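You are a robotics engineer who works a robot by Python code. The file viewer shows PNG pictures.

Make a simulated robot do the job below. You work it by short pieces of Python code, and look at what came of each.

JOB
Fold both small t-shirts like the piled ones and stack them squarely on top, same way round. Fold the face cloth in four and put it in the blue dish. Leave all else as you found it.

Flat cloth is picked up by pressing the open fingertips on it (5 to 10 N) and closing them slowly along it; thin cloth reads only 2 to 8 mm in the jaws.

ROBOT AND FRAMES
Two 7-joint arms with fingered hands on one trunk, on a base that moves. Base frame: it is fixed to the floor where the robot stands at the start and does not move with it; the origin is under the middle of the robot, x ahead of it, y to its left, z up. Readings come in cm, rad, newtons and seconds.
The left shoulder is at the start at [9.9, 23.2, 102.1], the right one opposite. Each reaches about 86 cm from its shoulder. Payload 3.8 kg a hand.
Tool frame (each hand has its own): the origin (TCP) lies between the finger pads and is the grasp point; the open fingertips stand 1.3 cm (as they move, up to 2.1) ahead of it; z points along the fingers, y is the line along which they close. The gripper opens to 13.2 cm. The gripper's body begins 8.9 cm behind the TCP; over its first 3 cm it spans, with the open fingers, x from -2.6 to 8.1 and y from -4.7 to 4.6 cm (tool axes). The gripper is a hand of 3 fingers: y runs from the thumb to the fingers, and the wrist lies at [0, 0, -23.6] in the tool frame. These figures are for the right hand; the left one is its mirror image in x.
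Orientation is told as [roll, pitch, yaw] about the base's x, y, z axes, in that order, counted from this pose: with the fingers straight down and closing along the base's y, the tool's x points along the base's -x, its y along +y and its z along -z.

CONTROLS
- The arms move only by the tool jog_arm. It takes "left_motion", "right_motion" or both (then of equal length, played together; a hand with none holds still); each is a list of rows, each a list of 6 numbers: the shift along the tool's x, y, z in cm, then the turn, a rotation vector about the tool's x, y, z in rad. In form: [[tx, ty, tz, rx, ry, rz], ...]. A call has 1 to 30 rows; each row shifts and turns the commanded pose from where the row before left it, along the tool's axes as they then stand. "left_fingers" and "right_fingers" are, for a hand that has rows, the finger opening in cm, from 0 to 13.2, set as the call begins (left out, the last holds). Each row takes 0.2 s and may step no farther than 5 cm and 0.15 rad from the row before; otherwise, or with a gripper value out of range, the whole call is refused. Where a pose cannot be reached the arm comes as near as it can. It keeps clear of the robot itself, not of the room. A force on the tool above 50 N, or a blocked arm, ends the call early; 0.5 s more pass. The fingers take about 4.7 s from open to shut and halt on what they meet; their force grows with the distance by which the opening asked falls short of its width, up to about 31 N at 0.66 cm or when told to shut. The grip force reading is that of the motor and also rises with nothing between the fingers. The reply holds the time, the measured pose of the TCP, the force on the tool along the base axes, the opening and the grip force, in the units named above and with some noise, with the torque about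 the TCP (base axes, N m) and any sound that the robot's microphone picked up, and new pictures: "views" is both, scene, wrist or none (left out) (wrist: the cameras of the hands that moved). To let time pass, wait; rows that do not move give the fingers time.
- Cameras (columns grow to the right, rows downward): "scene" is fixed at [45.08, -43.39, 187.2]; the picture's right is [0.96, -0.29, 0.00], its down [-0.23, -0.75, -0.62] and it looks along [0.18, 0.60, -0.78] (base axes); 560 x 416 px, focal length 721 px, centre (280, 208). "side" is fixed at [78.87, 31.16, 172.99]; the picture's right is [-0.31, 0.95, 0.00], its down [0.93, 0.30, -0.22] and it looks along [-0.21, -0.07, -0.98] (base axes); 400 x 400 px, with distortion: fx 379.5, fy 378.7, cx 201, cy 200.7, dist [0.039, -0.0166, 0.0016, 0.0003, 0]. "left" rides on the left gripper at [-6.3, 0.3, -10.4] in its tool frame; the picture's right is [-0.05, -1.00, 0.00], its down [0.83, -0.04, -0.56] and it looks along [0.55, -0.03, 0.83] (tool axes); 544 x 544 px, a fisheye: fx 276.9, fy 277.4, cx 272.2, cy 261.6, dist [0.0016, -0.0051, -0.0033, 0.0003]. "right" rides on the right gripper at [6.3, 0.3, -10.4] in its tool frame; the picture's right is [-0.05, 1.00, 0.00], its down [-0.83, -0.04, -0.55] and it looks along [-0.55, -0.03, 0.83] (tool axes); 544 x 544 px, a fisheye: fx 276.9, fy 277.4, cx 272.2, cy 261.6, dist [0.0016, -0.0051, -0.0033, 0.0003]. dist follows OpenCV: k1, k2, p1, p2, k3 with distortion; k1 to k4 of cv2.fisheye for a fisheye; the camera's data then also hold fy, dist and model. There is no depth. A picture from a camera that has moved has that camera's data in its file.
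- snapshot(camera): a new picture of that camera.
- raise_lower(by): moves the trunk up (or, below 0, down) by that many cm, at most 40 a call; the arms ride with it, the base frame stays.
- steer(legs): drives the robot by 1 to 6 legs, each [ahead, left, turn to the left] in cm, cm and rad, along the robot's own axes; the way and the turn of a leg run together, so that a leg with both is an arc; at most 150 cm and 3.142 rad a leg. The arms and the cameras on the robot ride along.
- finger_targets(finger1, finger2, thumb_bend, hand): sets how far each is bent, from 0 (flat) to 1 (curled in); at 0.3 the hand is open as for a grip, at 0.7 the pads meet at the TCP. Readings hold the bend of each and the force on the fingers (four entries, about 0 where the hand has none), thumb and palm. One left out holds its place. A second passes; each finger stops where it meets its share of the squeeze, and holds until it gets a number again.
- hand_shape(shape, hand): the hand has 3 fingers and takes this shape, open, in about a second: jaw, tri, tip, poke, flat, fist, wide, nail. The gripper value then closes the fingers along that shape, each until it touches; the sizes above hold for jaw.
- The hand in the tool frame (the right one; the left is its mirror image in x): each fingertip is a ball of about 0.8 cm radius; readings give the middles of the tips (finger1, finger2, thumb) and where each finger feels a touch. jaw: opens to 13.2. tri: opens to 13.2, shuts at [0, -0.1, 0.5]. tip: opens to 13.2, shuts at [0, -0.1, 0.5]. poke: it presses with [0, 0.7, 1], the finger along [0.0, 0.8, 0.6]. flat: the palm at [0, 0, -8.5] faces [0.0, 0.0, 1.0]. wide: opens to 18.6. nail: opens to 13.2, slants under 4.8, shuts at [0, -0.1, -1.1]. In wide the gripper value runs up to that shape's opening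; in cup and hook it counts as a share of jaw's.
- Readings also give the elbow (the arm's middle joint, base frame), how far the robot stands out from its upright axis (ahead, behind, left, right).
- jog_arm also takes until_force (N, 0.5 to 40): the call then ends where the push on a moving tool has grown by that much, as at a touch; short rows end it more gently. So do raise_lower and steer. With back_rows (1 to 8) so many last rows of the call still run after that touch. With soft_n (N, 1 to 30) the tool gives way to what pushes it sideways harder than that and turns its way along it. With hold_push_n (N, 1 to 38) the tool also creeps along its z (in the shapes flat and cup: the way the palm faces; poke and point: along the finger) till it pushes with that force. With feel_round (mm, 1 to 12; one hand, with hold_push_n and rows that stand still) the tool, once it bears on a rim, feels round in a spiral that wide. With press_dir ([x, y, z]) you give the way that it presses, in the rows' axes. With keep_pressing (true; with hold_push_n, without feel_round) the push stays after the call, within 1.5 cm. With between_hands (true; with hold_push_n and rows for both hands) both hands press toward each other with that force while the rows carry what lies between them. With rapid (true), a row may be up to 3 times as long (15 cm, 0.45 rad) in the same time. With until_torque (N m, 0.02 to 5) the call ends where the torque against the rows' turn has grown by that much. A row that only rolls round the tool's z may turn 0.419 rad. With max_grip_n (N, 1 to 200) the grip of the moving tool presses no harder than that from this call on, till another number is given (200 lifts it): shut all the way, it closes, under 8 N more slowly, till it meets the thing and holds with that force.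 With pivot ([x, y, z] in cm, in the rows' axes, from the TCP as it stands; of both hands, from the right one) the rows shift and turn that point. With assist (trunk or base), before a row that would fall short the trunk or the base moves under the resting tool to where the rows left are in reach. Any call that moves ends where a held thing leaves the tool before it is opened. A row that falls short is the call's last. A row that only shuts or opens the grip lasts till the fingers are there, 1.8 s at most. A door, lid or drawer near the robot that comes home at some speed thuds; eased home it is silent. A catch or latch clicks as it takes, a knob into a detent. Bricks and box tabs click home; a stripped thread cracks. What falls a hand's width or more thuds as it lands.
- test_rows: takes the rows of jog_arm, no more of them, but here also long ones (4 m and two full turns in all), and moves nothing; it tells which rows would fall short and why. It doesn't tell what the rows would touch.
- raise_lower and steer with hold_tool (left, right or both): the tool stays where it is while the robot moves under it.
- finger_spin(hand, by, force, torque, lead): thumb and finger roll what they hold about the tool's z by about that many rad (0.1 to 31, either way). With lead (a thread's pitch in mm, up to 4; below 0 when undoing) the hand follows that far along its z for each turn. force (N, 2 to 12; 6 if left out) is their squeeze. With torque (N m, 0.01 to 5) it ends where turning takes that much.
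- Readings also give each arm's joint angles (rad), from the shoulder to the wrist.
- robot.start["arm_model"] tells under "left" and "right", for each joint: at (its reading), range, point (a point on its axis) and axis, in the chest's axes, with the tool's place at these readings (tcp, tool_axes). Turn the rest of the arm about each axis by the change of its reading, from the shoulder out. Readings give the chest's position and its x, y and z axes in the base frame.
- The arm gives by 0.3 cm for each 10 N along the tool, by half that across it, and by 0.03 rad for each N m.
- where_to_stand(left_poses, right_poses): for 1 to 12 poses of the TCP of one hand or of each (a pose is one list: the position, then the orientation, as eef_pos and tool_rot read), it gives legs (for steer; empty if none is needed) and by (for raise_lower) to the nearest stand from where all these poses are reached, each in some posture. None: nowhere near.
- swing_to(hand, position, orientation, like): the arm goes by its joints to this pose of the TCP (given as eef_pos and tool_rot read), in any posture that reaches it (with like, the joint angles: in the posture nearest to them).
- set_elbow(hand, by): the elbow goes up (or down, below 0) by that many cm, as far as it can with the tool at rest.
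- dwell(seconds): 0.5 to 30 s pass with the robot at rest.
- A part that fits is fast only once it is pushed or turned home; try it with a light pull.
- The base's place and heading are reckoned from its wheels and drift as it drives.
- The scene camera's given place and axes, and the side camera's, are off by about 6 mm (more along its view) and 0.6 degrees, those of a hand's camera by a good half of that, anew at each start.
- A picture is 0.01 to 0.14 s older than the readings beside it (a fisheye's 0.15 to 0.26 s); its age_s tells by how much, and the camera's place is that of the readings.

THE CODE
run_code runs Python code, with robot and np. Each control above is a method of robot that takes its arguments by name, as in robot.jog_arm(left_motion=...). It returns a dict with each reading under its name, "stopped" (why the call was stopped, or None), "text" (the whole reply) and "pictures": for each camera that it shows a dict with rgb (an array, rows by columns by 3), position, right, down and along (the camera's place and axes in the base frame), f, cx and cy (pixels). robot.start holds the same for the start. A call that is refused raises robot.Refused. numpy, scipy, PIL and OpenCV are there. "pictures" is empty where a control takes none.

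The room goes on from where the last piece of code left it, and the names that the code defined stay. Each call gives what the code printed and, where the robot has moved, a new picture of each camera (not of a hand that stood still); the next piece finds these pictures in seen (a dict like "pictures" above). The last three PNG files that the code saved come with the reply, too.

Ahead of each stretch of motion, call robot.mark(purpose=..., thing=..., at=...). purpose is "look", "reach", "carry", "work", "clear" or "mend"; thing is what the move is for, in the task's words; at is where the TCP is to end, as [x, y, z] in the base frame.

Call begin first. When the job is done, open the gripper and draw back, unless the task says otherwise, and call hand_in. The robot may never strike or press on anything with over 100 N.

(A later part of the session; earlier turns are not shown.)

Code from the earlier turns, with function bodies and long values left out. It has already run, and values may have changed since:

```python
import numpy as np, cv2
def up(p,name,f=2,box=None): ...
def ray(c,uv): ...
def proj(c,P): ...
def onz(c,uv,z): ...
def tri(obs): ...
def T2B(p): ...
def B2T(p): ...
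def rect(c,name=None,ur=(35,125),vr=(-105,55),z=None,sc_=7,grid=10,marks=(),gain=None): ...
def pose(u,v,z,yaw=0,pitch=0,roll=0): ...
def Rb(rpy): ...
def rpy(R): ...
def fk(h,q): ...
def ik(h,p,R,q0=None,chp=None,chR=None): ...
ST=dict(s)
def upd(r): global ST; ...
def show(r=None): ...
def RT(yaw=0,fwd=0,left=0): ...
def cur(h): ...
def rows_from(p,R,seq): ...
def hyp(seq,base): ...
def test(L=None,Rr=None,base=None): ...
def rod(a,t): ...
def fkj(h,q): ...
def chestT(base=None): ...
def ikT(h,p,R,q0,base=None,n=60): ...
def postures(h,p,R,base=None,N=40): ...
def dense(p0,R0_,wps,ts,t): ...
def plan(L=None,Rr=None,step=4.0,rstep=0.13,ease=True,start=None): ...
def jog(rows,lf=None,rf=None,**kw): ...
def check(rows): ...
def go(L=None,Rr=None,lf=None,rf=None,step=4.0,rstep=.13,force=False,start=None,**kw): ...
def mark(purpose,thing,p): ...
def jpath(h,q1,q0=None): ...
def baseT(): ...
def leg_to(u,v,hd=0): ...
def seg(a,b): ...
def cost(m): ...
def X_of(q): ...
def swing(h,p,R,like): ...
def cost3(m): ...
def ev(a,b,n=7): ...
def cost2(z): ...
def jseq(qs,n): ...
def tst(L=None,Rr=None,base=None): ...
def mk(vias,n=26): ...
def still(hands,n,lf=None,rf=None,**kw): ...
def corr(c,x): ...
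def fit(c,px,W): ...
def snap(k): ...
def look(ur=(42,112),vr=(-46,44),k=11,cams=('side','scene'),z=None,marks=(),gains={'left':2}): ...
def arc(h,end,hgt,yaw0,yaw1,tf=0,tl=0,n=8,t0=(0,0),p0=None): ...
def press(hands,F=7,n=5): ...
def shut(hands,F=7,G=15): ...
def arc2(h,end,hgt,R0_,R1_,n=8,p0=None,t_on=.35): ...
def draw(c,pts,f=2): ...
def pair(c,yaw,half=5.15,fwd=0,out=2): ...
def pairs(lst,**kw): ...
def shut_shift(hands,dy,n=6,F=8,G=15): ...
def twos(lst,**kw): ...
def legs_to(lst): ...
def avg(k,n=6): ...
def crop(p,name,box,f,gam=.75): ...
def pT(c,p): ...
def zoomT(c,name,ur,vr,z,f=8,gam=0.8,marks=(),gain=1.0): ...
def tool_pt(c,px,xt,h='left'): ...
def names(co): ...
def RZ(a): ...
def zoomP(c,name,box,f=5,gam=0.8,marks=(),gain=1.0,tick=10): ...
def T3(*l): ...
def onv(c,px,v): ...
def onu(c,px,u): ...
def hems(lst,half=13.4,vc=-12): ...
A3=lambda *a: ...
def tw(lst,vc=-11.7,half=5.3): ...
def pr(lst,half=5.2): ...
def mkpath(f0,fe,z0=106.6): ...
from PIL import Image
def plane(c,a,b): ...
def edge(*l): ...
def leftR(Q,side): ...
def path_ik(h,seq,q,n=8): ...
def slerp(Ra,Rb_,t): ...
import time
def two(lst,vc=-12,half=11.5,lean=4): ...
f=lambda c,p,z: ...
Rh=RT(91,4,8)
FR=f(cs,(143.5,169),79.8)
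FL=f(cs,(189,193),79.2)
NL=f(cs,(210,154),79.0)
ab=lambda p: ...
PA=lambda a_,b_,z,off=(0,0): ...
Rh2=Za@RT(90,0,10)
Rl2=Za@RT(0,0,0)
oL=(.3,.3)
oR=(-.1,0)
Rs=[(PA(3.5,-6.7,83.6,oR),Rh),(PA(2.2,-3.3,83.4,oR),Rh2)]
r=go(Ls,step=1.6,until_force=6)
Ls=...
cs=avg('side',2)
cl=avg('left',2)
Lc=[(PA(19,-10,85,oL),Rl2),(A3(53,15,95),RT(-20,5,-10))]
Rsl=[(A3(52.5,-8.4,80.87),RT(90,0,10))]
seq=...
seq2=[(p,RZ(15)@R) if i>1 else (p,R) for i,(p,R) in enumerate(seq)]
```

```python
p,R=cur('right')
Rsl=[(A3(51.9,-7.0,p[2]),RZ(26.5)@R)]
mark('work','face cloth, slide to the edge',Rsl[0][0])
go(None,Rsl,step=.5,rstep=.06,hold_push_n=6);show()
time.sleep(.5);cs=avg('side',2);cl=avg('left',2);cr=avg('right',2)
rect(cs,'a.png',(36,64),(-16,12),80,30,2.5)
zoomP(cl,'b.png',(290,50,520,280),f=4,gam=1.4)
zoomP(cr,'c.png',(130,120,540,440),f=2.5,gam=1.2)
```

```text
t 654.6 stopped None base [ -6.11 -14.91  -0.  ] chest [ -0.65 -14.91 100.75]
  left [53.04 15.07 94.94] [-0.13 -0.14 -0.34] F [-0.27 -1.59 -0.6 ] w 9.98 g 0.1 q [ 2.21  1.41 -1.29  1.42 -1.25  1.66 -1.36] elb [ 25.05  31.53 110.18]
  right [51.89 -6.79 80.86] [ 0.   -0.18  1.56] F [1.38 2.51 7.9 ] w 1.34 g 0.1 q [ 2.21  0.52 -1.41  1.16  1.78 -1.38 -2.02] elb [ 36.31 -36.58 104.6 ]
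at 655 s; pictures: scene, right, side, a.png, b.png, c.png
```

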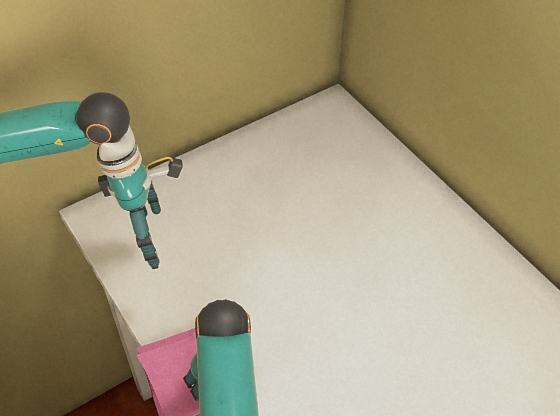

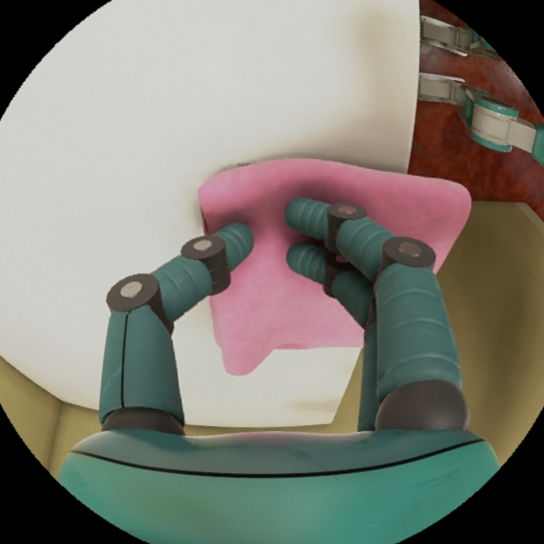

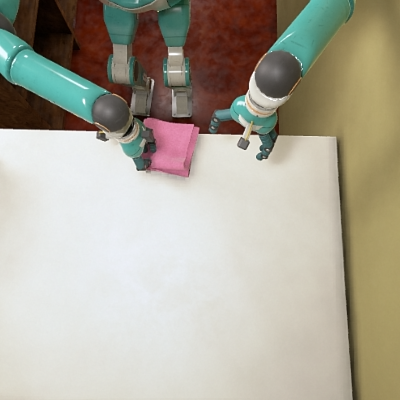

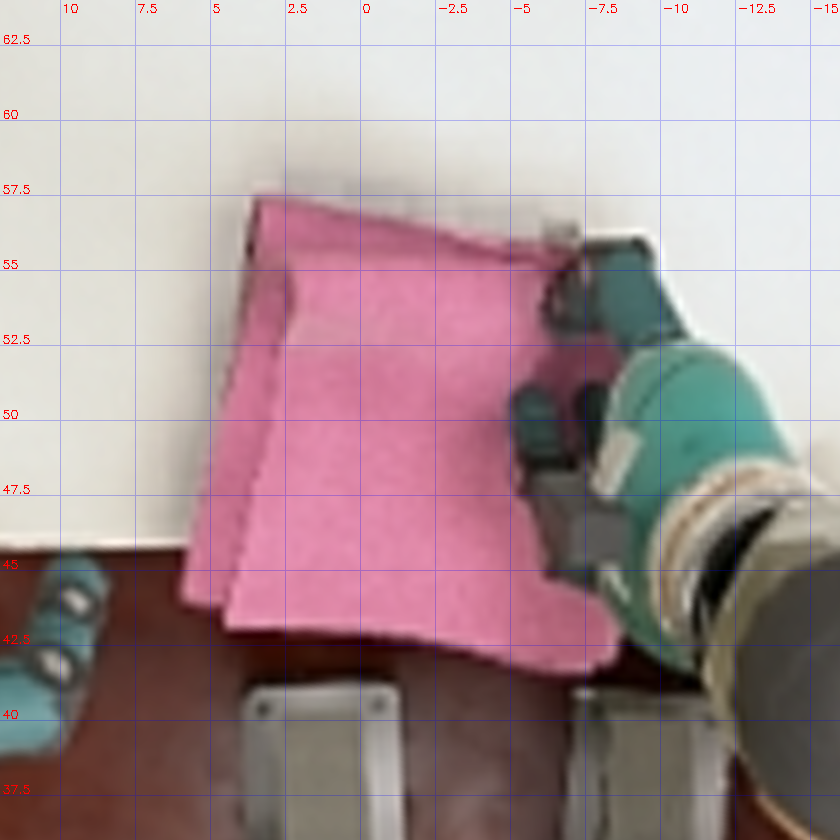

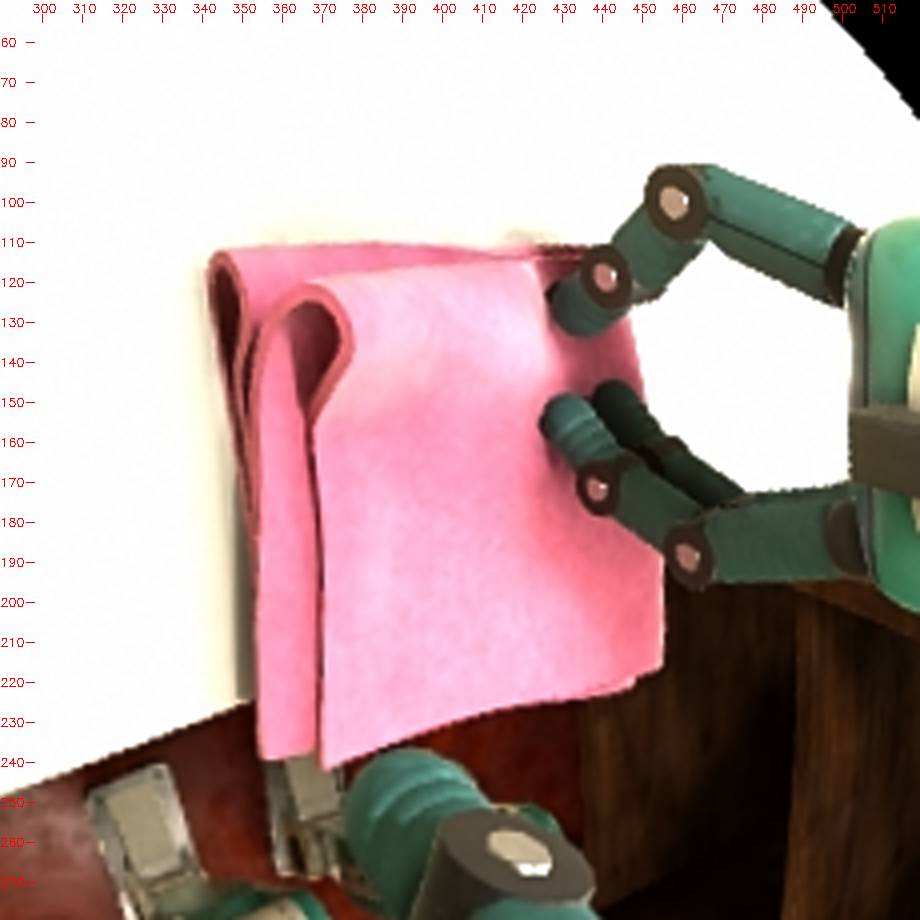

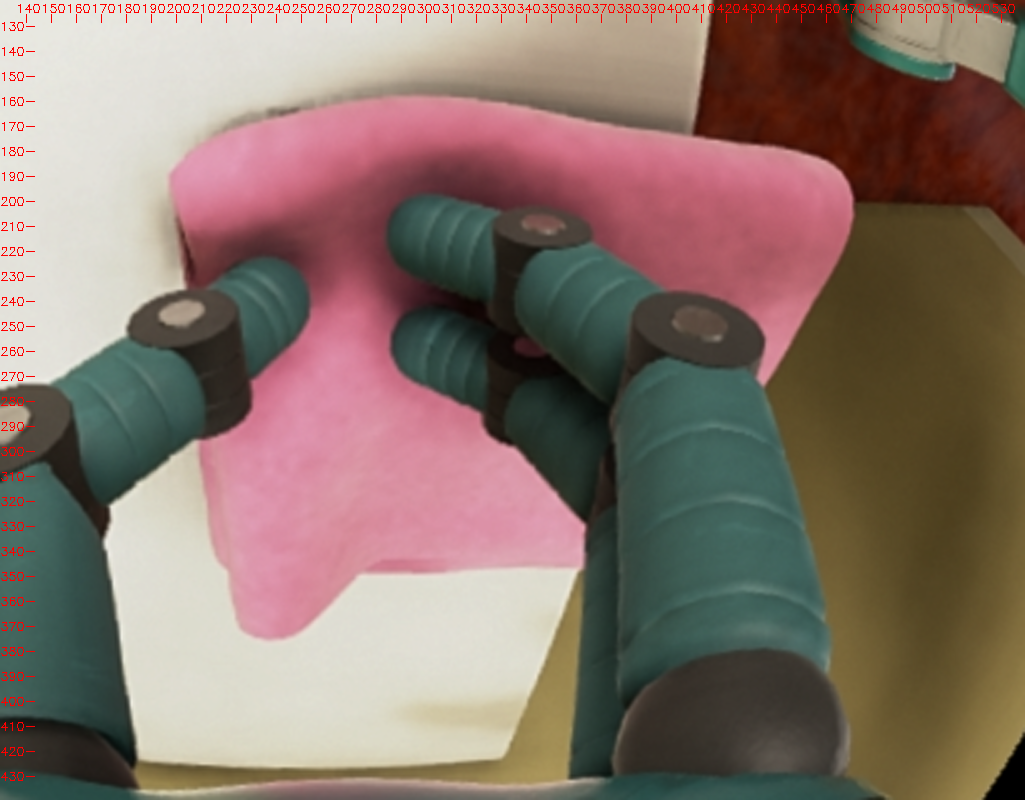

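```python
Zg=RZ(-6)
Rs=[(A3(51.7,-6.8,85.5),RT(90,2,10)),(A3(47,-5,89),RT(88,28,5)),(A3(39.8,-2.3,85),Zg@RT(90,60,0)),(A3(38.6,-1.9,79.8),Zg@RT(90,76,0))]
r=tst(None,Rs+[(A3(43.8,-2.4,79.2),Zg@RT(90,76,0))]);print(r)
if all('every row' in x for x in r):
    mark('reach','face cloth, open side',Rs[-1][0])
    go(None,Rs[:1],step=2.4)
    go(None,Rs[1:],rf=6.5,step=3,rstep=.13,until_force=None) if False else go(None,Rs[1:],rf=6.5,step=3,rstep=.13)
    show()
    time.sleep(.5);cs=avg('side',2);cl=avg('left',2);cr=avg('right',2);cc=avg('scene',2)
    rect(cs,'a.png',(36,64),(-16,12),80,30,2.5)
    zoomP(cc,'b.png',(110,290,260,416),f=7)
    zoomP(cr,'c.png',(150,100,420,400),f=3.5,gam=1.1)
```

```text
['every row is in reach']
t 658.1 stopped None base [ -6.01 -14.94  -0.  ] chest [ -0.55 -14.95 100.61]
  left [53.1  15.03 94.94] [-0.13 -0.14 -0.34] F [-0.31 -1.37  0.1 ] w 9.98 g 0.0 q [ 2.22  1.41 -1.29  1.42 -1.25  1.66 -1.36] elb [ 25.03  31.52 110.09]
  right [38.62 -1.91 79.86] [-1.33 -0.    1.46] F [-0.15  0.88 -0.8 ] w 6.45 g 0.0 q [ 2.58 -0.14 -2.    1.78  0.98 -1.86 -0.46] elb [ 26.68 -15.84 107.99]
at 658 s; pictures: scene, right, side, a.png, b.png, c.png
```

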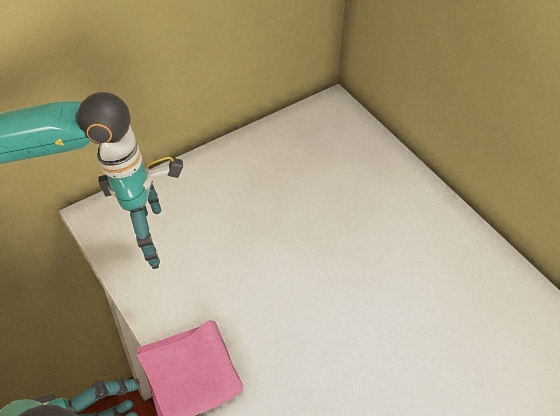

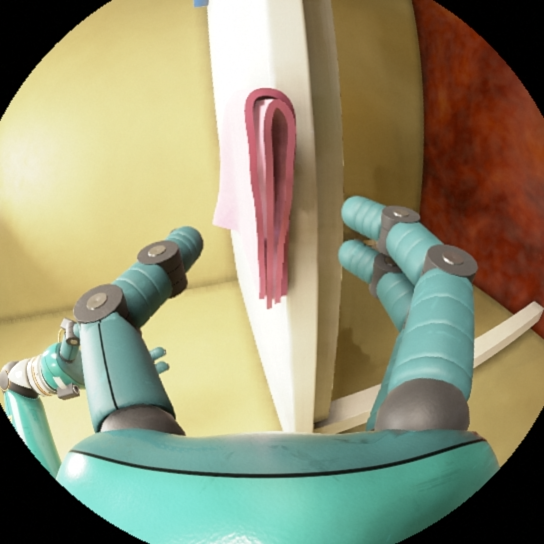

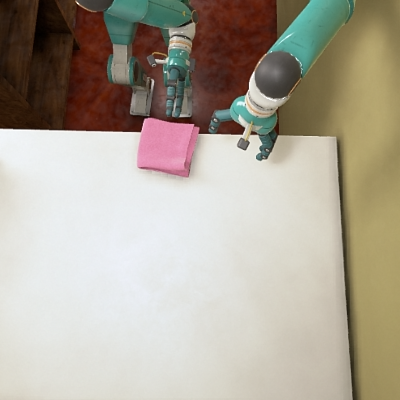

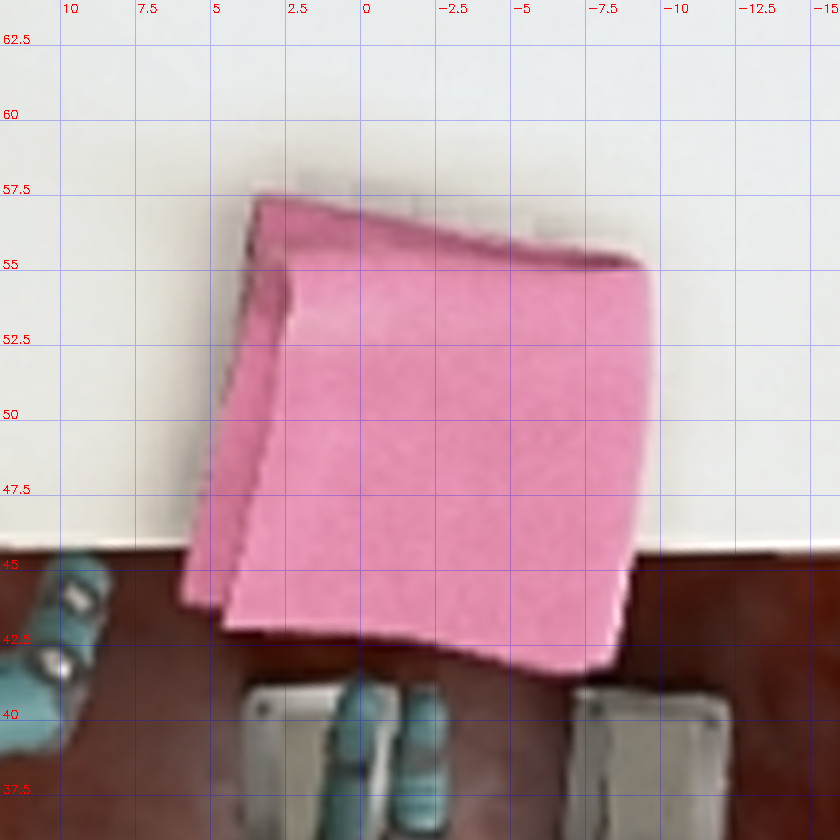

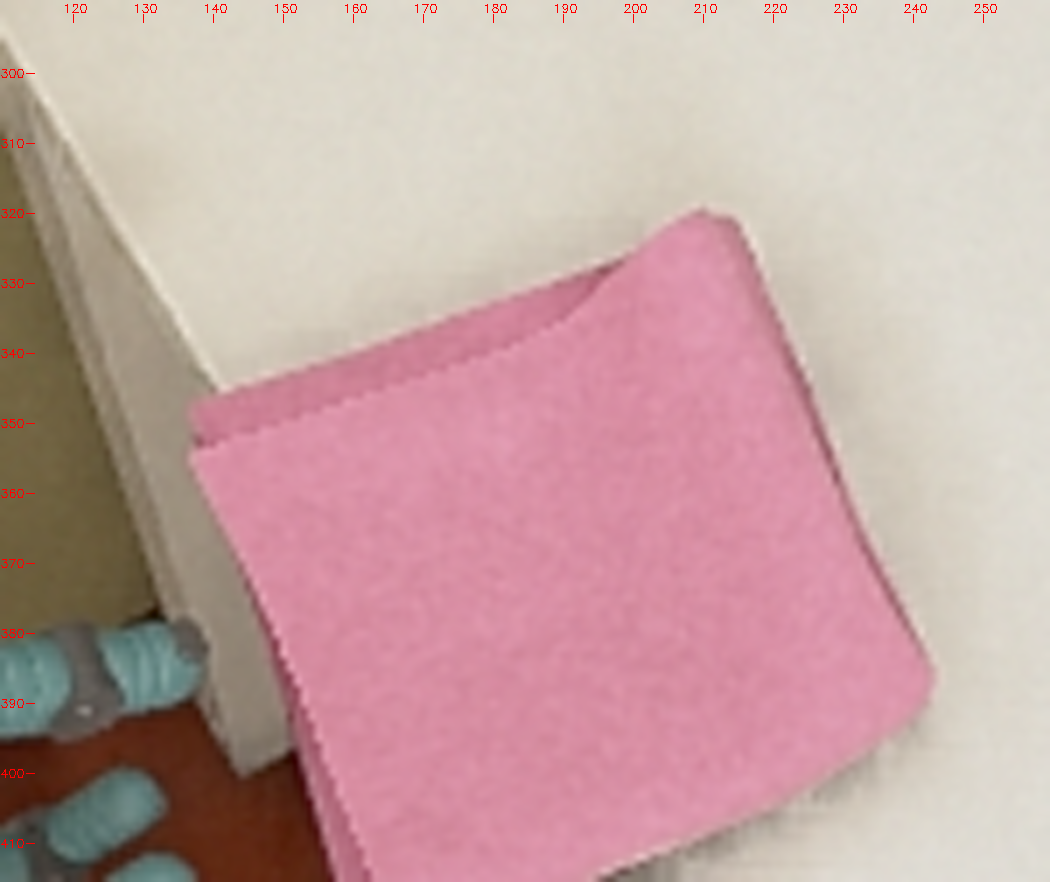

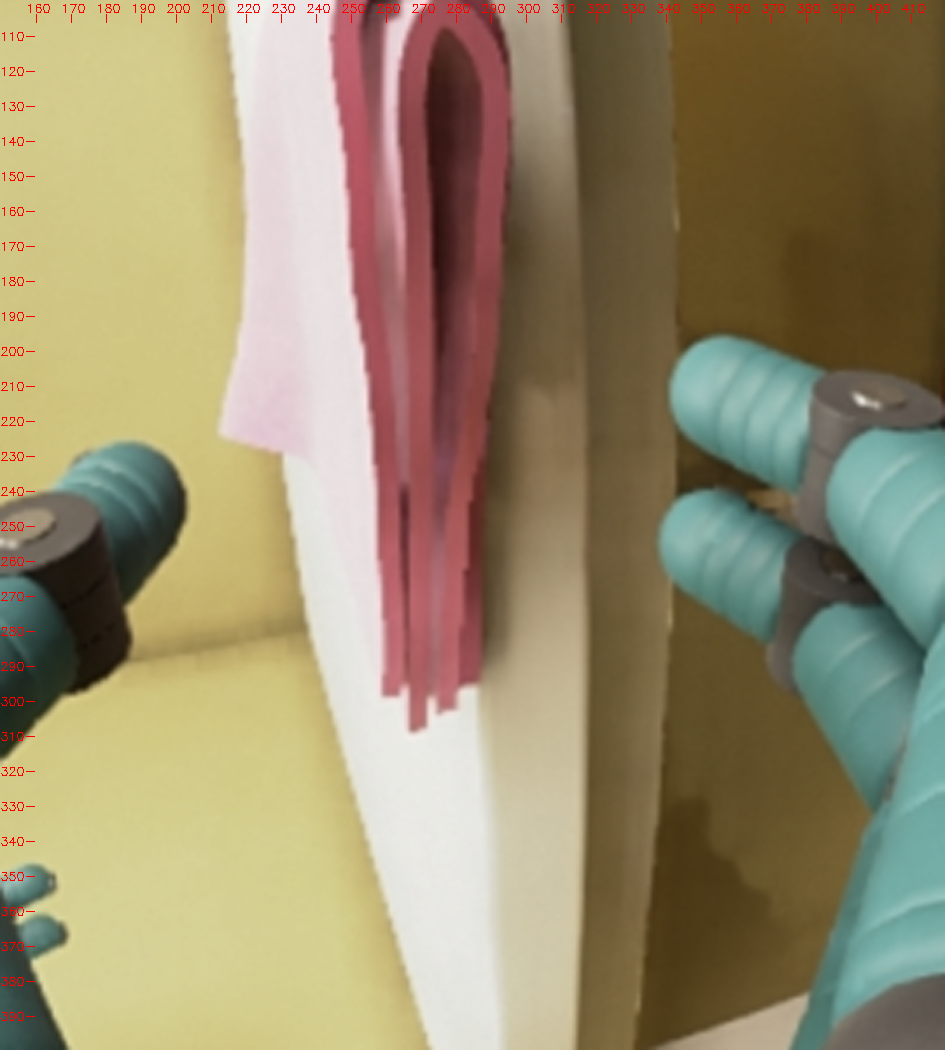

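```python
print('edge top',f(cr,(293,400),78.3),f(cr,(290,310),78.3),f(cr,(296,70),78.3),'edge low',f(cr,(316,300),75.7),f(cr,(315,150),75.7),f(cr,(312,400),75.7))
p,R=cur('right');tips=[p+R@np.array(t) for t in ST['right_fingertips']]
print([ (pT(cs,t).round(1)) for t in tips],[ (pT(cc,t).round(1)) for t in tips])
zoomP(cs,'a.png',(140,70,210,140),f=12,marks=tips);zoomP(cc,'b.png',(90,360,170,416),f=12,marks=tips)
```

```text
edge top [43.1 16.7 78.3] [42.5  4.7 78.3] [38.8 -9.4 78.3] edge low [44.3  5.8 75.7] [43.9 -5.5 75.7] [44.7 20.3 75.7]
[array([166.7, 112.2]), array([175.3, 113.7]), array([167.5, 105.6])] [array([133.3, 417.9]), array([128.9, 405.4]), array([134.5, 385.4])]
at 658 s; pictures: a.png, b.png
```

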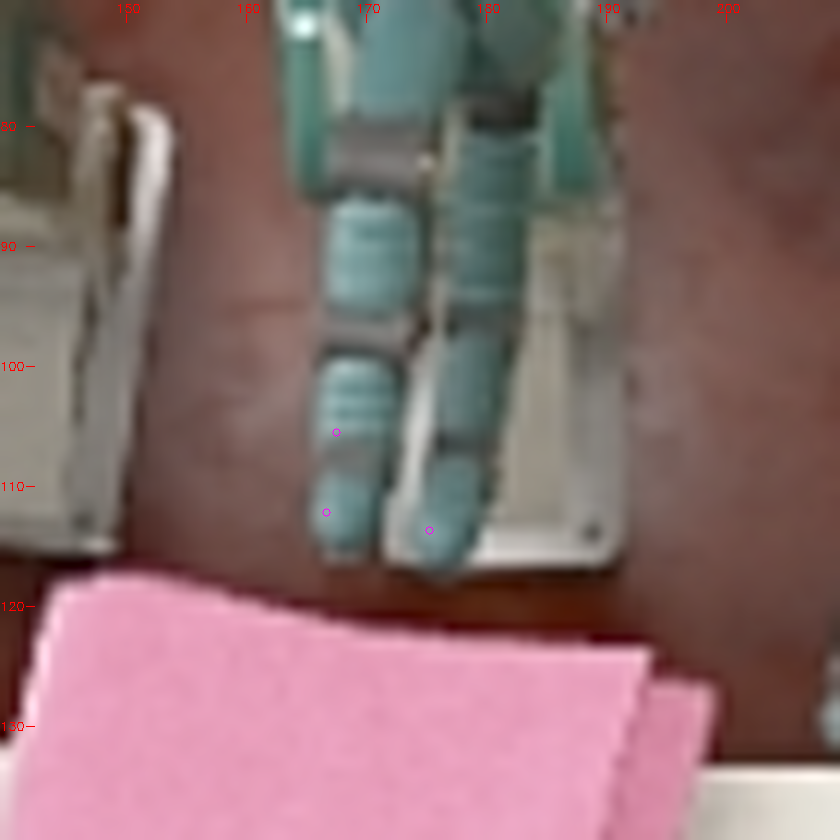

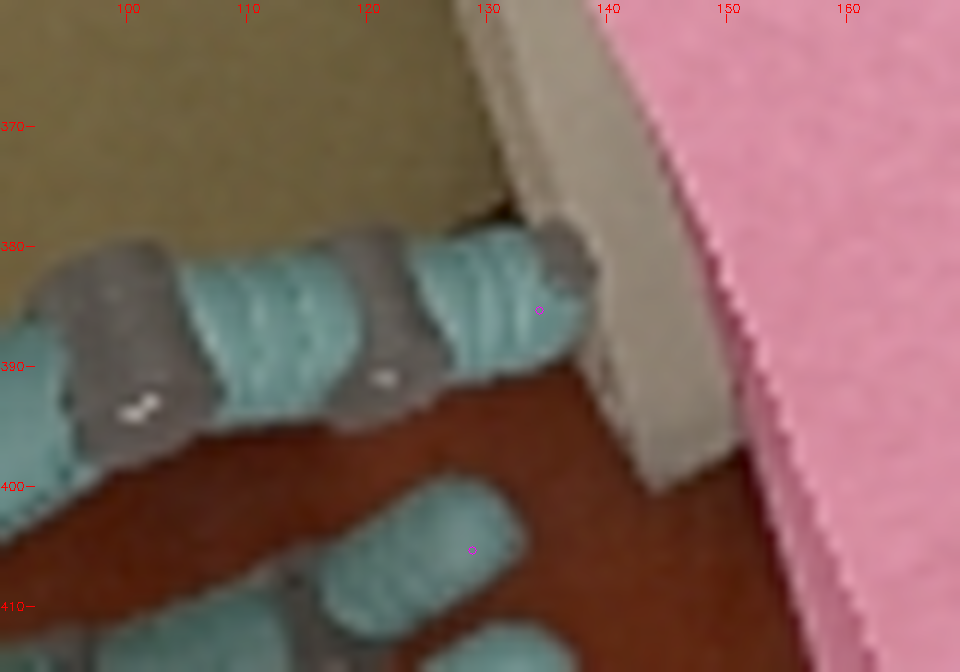

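```python
pg=A3(43.8,-3.2,79.35);Rg=Zg@RT(90,76,0)
mark('reach','face cloth, open side',pg)
go(None,[(A3(41,-2.9,79.3),Rg),(pg,Rg)],rf=4.5,step=1.2,until_force=5)
r=still(['right'],2,rf=0,max_grip_n=18)
if r['right_grasp_force']<12: r=still(['right'],2)
show();print(ST['right_fingertips'])
time.sleep(.3);cr=avg('right',2);cc=avg('scene',2)
zoomP(cc,'b.png',(110,290,260,416),f=7)
zoomP(cr,'c.png',(170,20,400,400),f=3,gam=1.1)
```

```text
t 664.3 stopped None base [ -6.06 -14.93  -0.  ] chest [ -0.6  -14.94 100.61]
  left [53.05 15.06 94.95] [-0.13 -0.14 -0.34] F [-0.4  -1.34  0.2 ] w 9.98 g 0.1 q [ 2.22  1.41 -1.29  1.42 -1.25  1.66 -1.36] elb [ 25.03  31.52 110.09]
  right [43.49 -3.14 79.19] [-1.31  0.01  1.47] F [-6.92  0.62 -0.8 ] w 0.59 g 17.4 q [ 2.55 -0.06 -2.08  1.75  0.91 -1.75 -0.51] elb [ 28.6  -18.09 108.31]
[[1.22, 1.1, 0.49], [-1.23, 1.33, 0.37], [-0.01, -1.12, 0.42]]
at 664 s; pictures: scene, right, side, b.png, c.png
```

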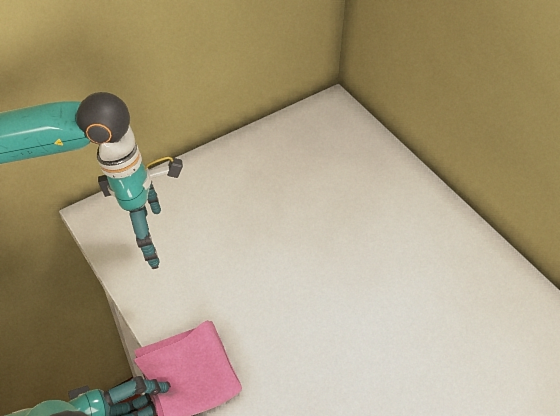

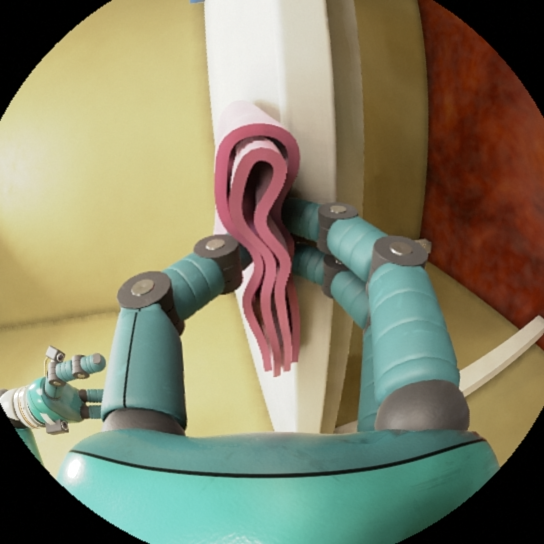

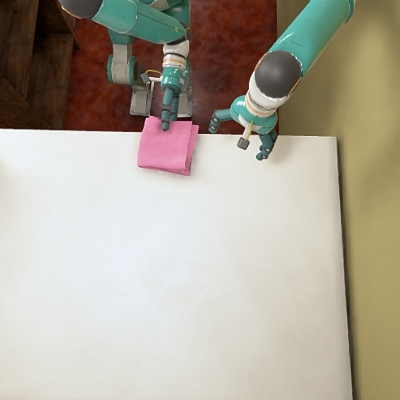

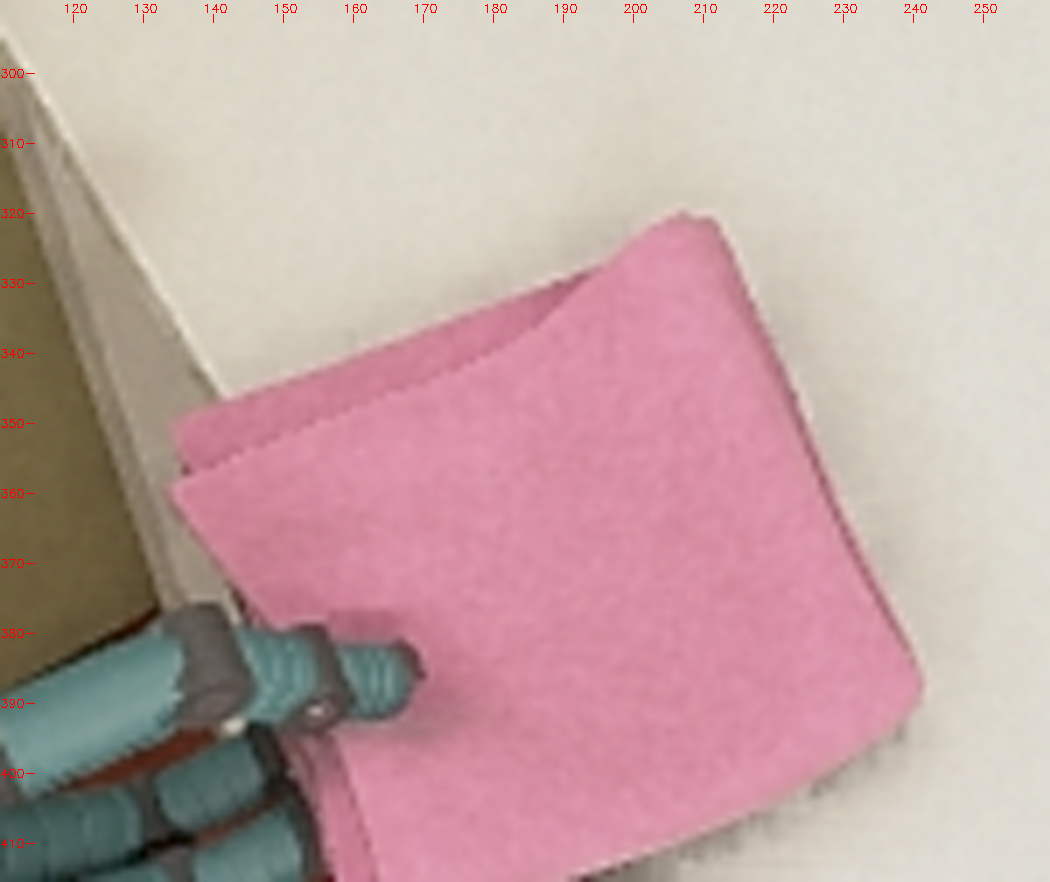

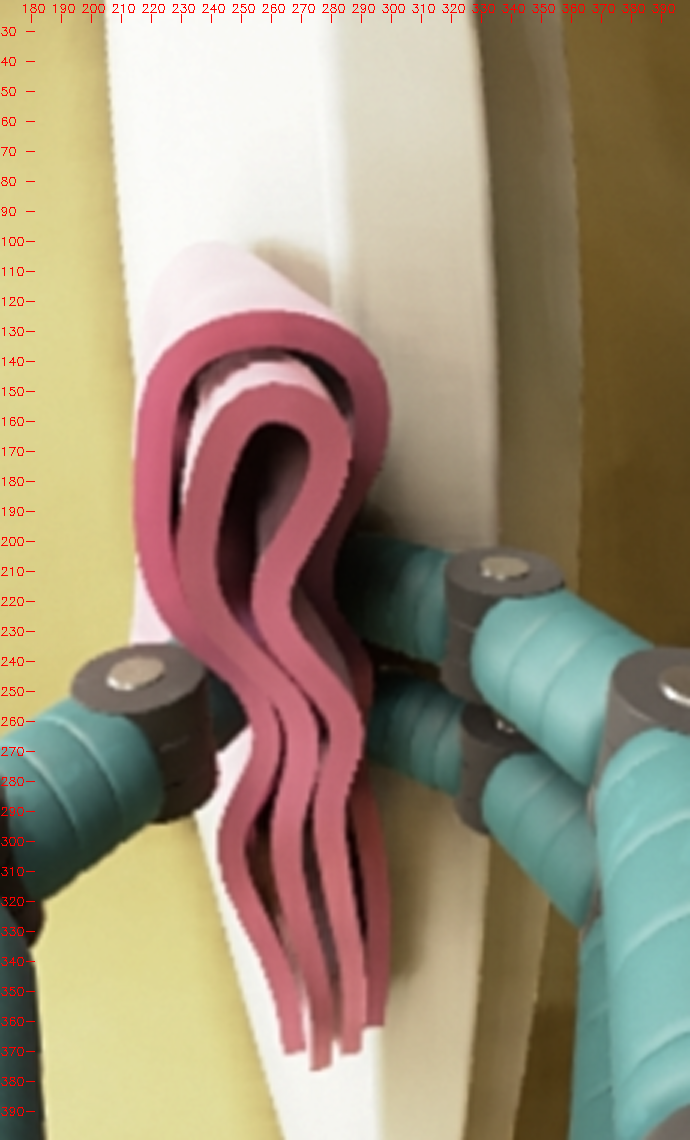

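```python
Rs=[(A3(42.9,-3.1,79.9),Rg),(A3(43.2,-3.2,83),Zg@RT(90,72,0)),(A3(46.5,-6,91),Zg@RT(90,58,0)),(A3(53,-18,101),RZ(8)@RT(90,40,0)),(A3(56,-26,104),RZ(18)@RT(90,32,0))]
r=tst(None,Rs);print(r)
for o in path_ik('right',Rs,np.array(ST['right_joint angles']),4):print('   ',o)
fin=[(A3(90,-56,98),RZ(2)@RT(90,32,0)),(A3(95,-56,91),RZ(2)@RT(90,32,0)),(A3(89.5,-56,84),RZ(2)@RT(90,40,0)),(A3(86.5,-56,86),RZ(2)@RT(90,40,0))]
print(tst(None,fin,base=(26,-24,-.28)))
if all('every row' in x for x in r):
    mark('carry','face cloth',Rs[2][0])
    go(None,Rs[:3],step=1.8,rstep=.07);show();print(ST['right_fingertips'])
    time.sleep(.3);cr=avg('right',2);cc=avg('scene',2);cl=avg('left',2)
    zoomP(cc,'a.png',(90,270,260,416),f=6)
    zoomP(cr,'b.png',(150,20,420,400),f=2.5,gam=1.1)
    zoomP(cl,'c.png',(340,50,544,330),f=3.5,gam=1.3)
```

```text
['every row is in reach']
    (np.float64(0.0), [28.0, -18.0, 109.0], -18, [2.6, -0.1, -2.1, 1.8, 0.9, -1.8, -0.5])
    (np.float64(0.0), [29.0, -20.0, 112.0], -18, [2.6, 0.0, -2.0, 1.8, 1.0, -1.7, -0.6])
    (np.float64(0.0), [30.0, -29.0, 119.0], -22, [2.7, 0.4, -1.8, 1.9, 1.1, -1.5, -0.9])
    (np.float64(0.0), [28.0, -48.0, 122.0], -35, [2.8, 1.0, -1.8, 1.8, 1.5, -1.2, -1.8])
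    (np.float64(0.0), [26.0, -53.0, 120.0], -50, [2.7, 1.2, -1.7, 1.6, 1.8, -1.2, -2.4])
['every row is in reach']
t 666.3 stopped None base [ -6.06 -14.92  -0.  ] chest [ -0.6  -14.93 100.75]
  left [53.08 15.06 94.93] [-0.13 -0.14 -0.34] F [-0.86 -1.83  0.3 ] w 9.98 g 0.1 q [ 2.21  1.41 -1.29  1.42 -1.25  1.66 -1.36] elb [ 25.05  31.52 110.21]
  right [46.59 -6.08 91.12] [-1.03 -0.    1.46] F [-0.4   0.75 -0.9 ] w 0.54 g 7.7 q [ 2.69  0.39 -1.79  1.9   1.1  -1.57 -0.91] elb [ 30.93 -29.77 117.8 ]
[[1.2, 1.04, 0.66], [-1.25, 1.26, 0.54], [-0.07, -1.19, 0.42]]
at 667 s; pictures: scene, right, side, a.png, b.png, c.png
```

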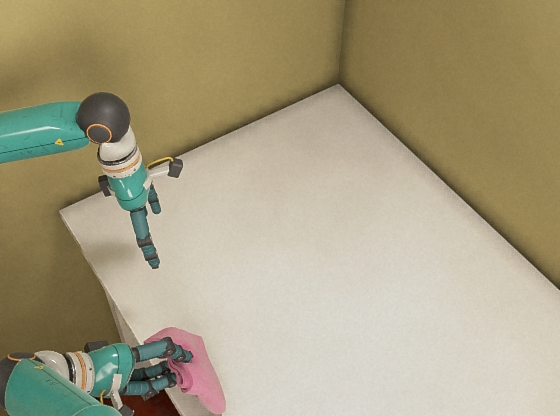

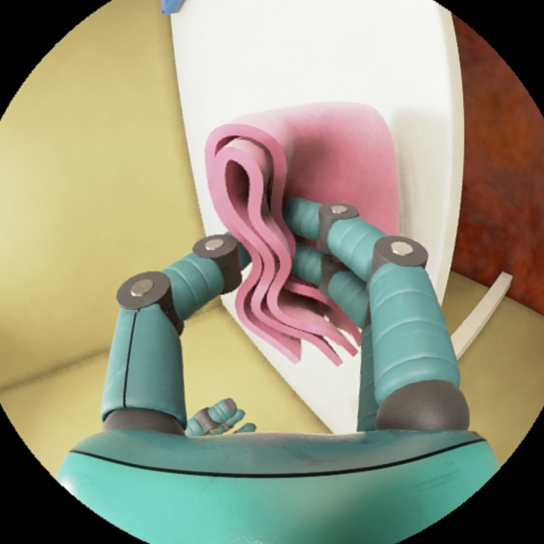

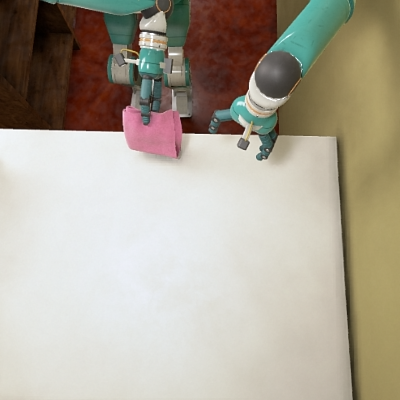

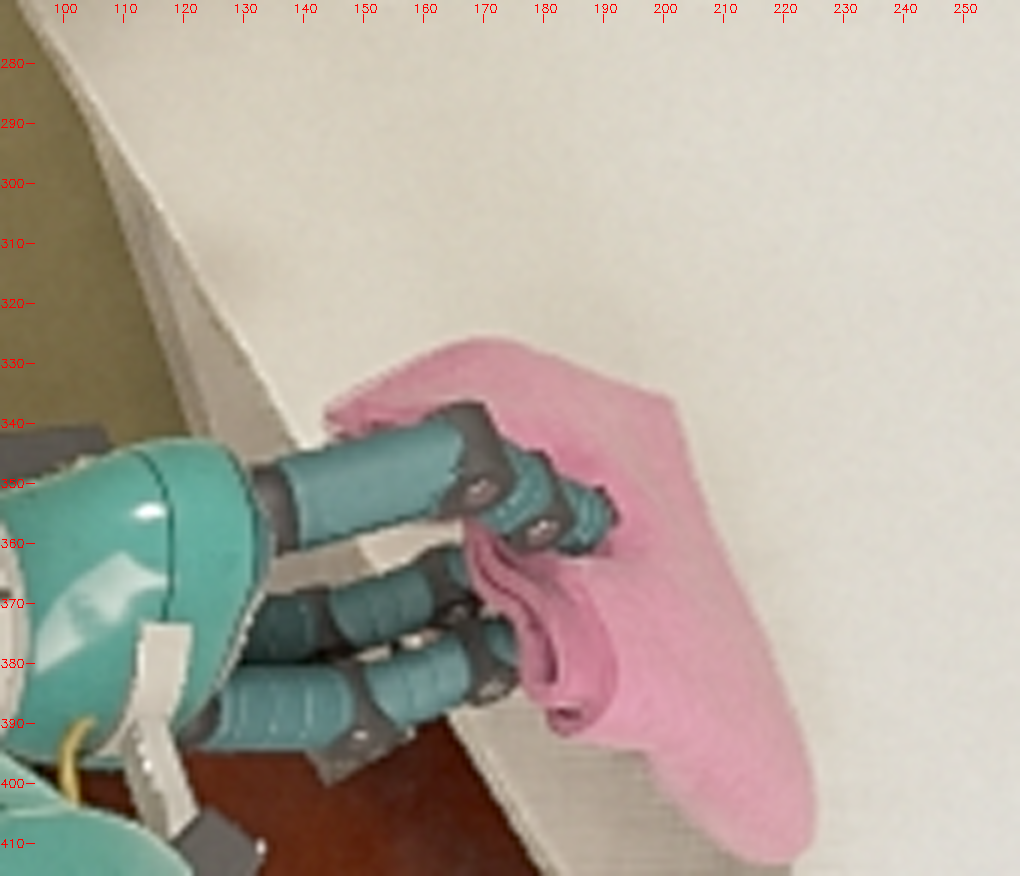

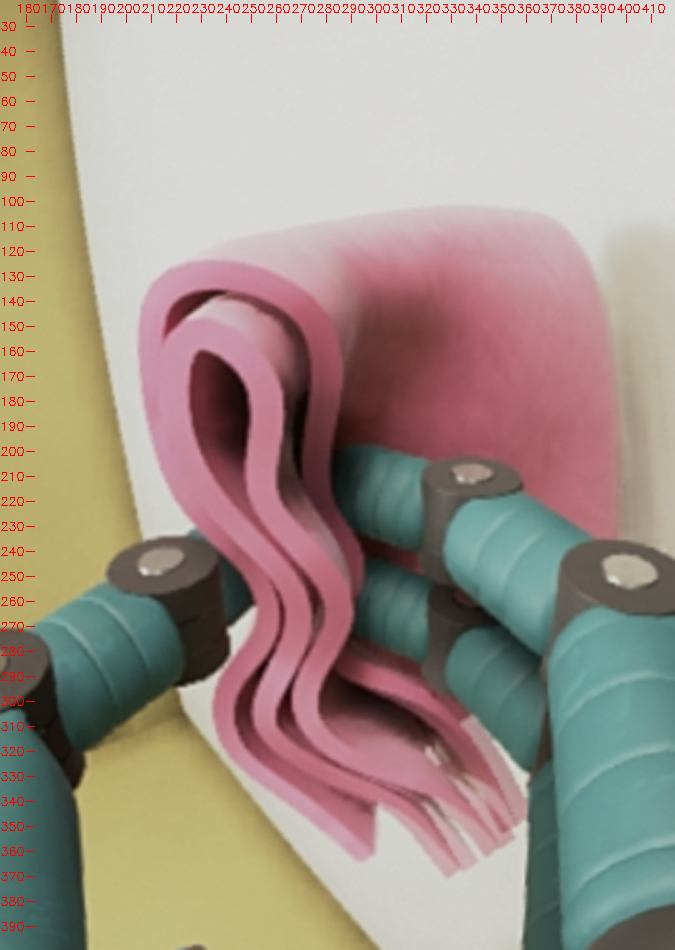

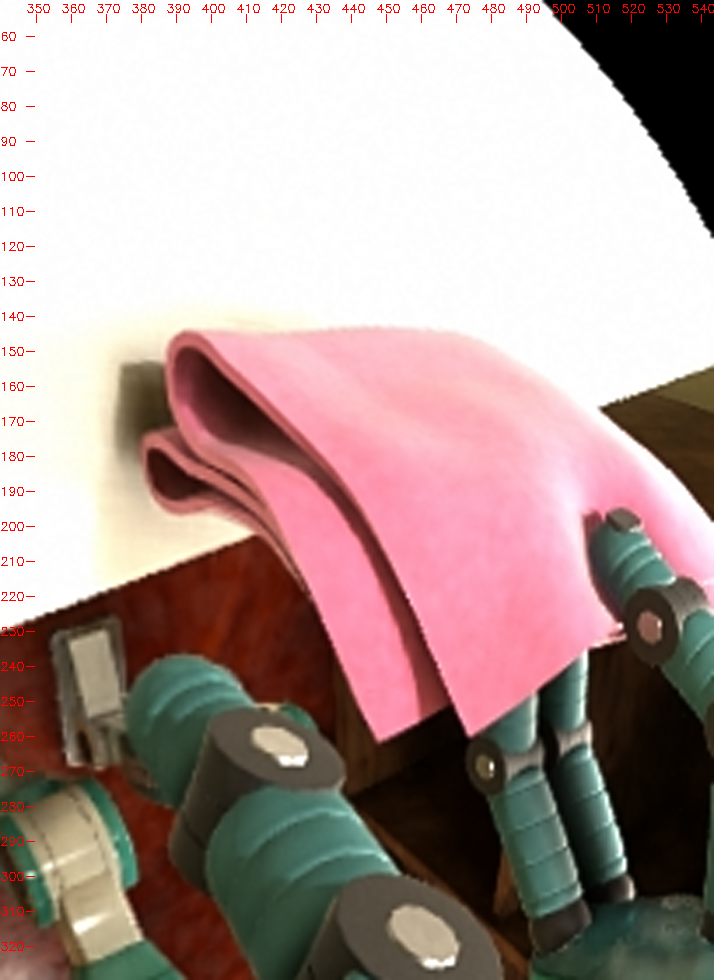

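```python
Rs=[(A3(53,-16,100.5),RZ(8)@RT(90,40,0)),(A3(58,-24,104),RZ(17)@RT(90,32,0))]
Ls=[(A3(51,14,98),RT(-10,8,-8)),(A3(47,13,102),RT(0,12,-5))]
r=tst(Ls,Rs);print(r)
if all('every row' in x for x in r):
    mark('carry','face cloth',Rs[-1][0])
    go(Ls,Rs,rf=0,step=3,rstep=.1,max_grip_n=18);show();print(ST['right_fingertips'])
    if ST['right_gripper_width']>.3:
        mark('carry','face cloth',(85,-50.4,104))
        r=upd(robot.steer(legs=legs_to([(17,-14,-.08),(26,-24,-.28)])));show()
        time.sleep(.5);cr=avg('right',2);cl=avg('left',2)
        Image.fromarray(cr['rgb']).resize((1000,1000),Image.LANCZOS).save('a.png')
        rect(cr,'b.png',(70,115),(-78,-33),82.7,20,5)
```

```text
['every row is in reach']
t 669.9 stopped None base [ -6.06 -14.92  -0.  ] chest [ -0.6  -14.93 100.73]
  left [ 46.99  12.98 102.08] [-0.09 -0.21  0.01] F [-0.36 -1.88  0.1 ] w 9.98 g 0.0 q [ 2.37  1.52 -1.23  1.72 -1.26  1.74 -0.77] elb [ 21.58  33.19 112.91]
  right [ 58.09 -24.02 104.02] [-0.56 -0.    1.86] F [-0.4   0.75 -0.9 ] w 0.58 g 7.7 q [ 2.59  1.07 -1.51  1.54  1.68 -1.33 -2.38] elb [ 29.05 -51.34 117.59]
[[1.22, 1.24, 0.57], [-1.15, 1.33, 0.49], [0.03, -1.13, 0.41]]
t 673.3 stopped None base [ 25.79 -24.    -0.28] chest [ 31.04 -25.52 100.73]
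  left [ 84.52 -11.87 102.05] [-0.09 -0.21 -0.27] F [-0.84 -1.42  0.1 ] w 9.98 g 0.1 q [ 2.37  1.52 -1.23  1.72 -1.26  1.74 -0.77] elb [ 65.7   14.61 112.9 ]
  right [ 84.9  -50.54 103.98] [-0.56  0.    1.58] F [-0.18  0.79 -0.8 ] w 0.58 g 8.1 q [ 2.59  1.07 -1.51  1.54  1.68 -1.33 -2.38] elb [ 49.4  -68.74 117.61]
at 674 s; pictures: scene, right, left, side, a.png, b.png
```

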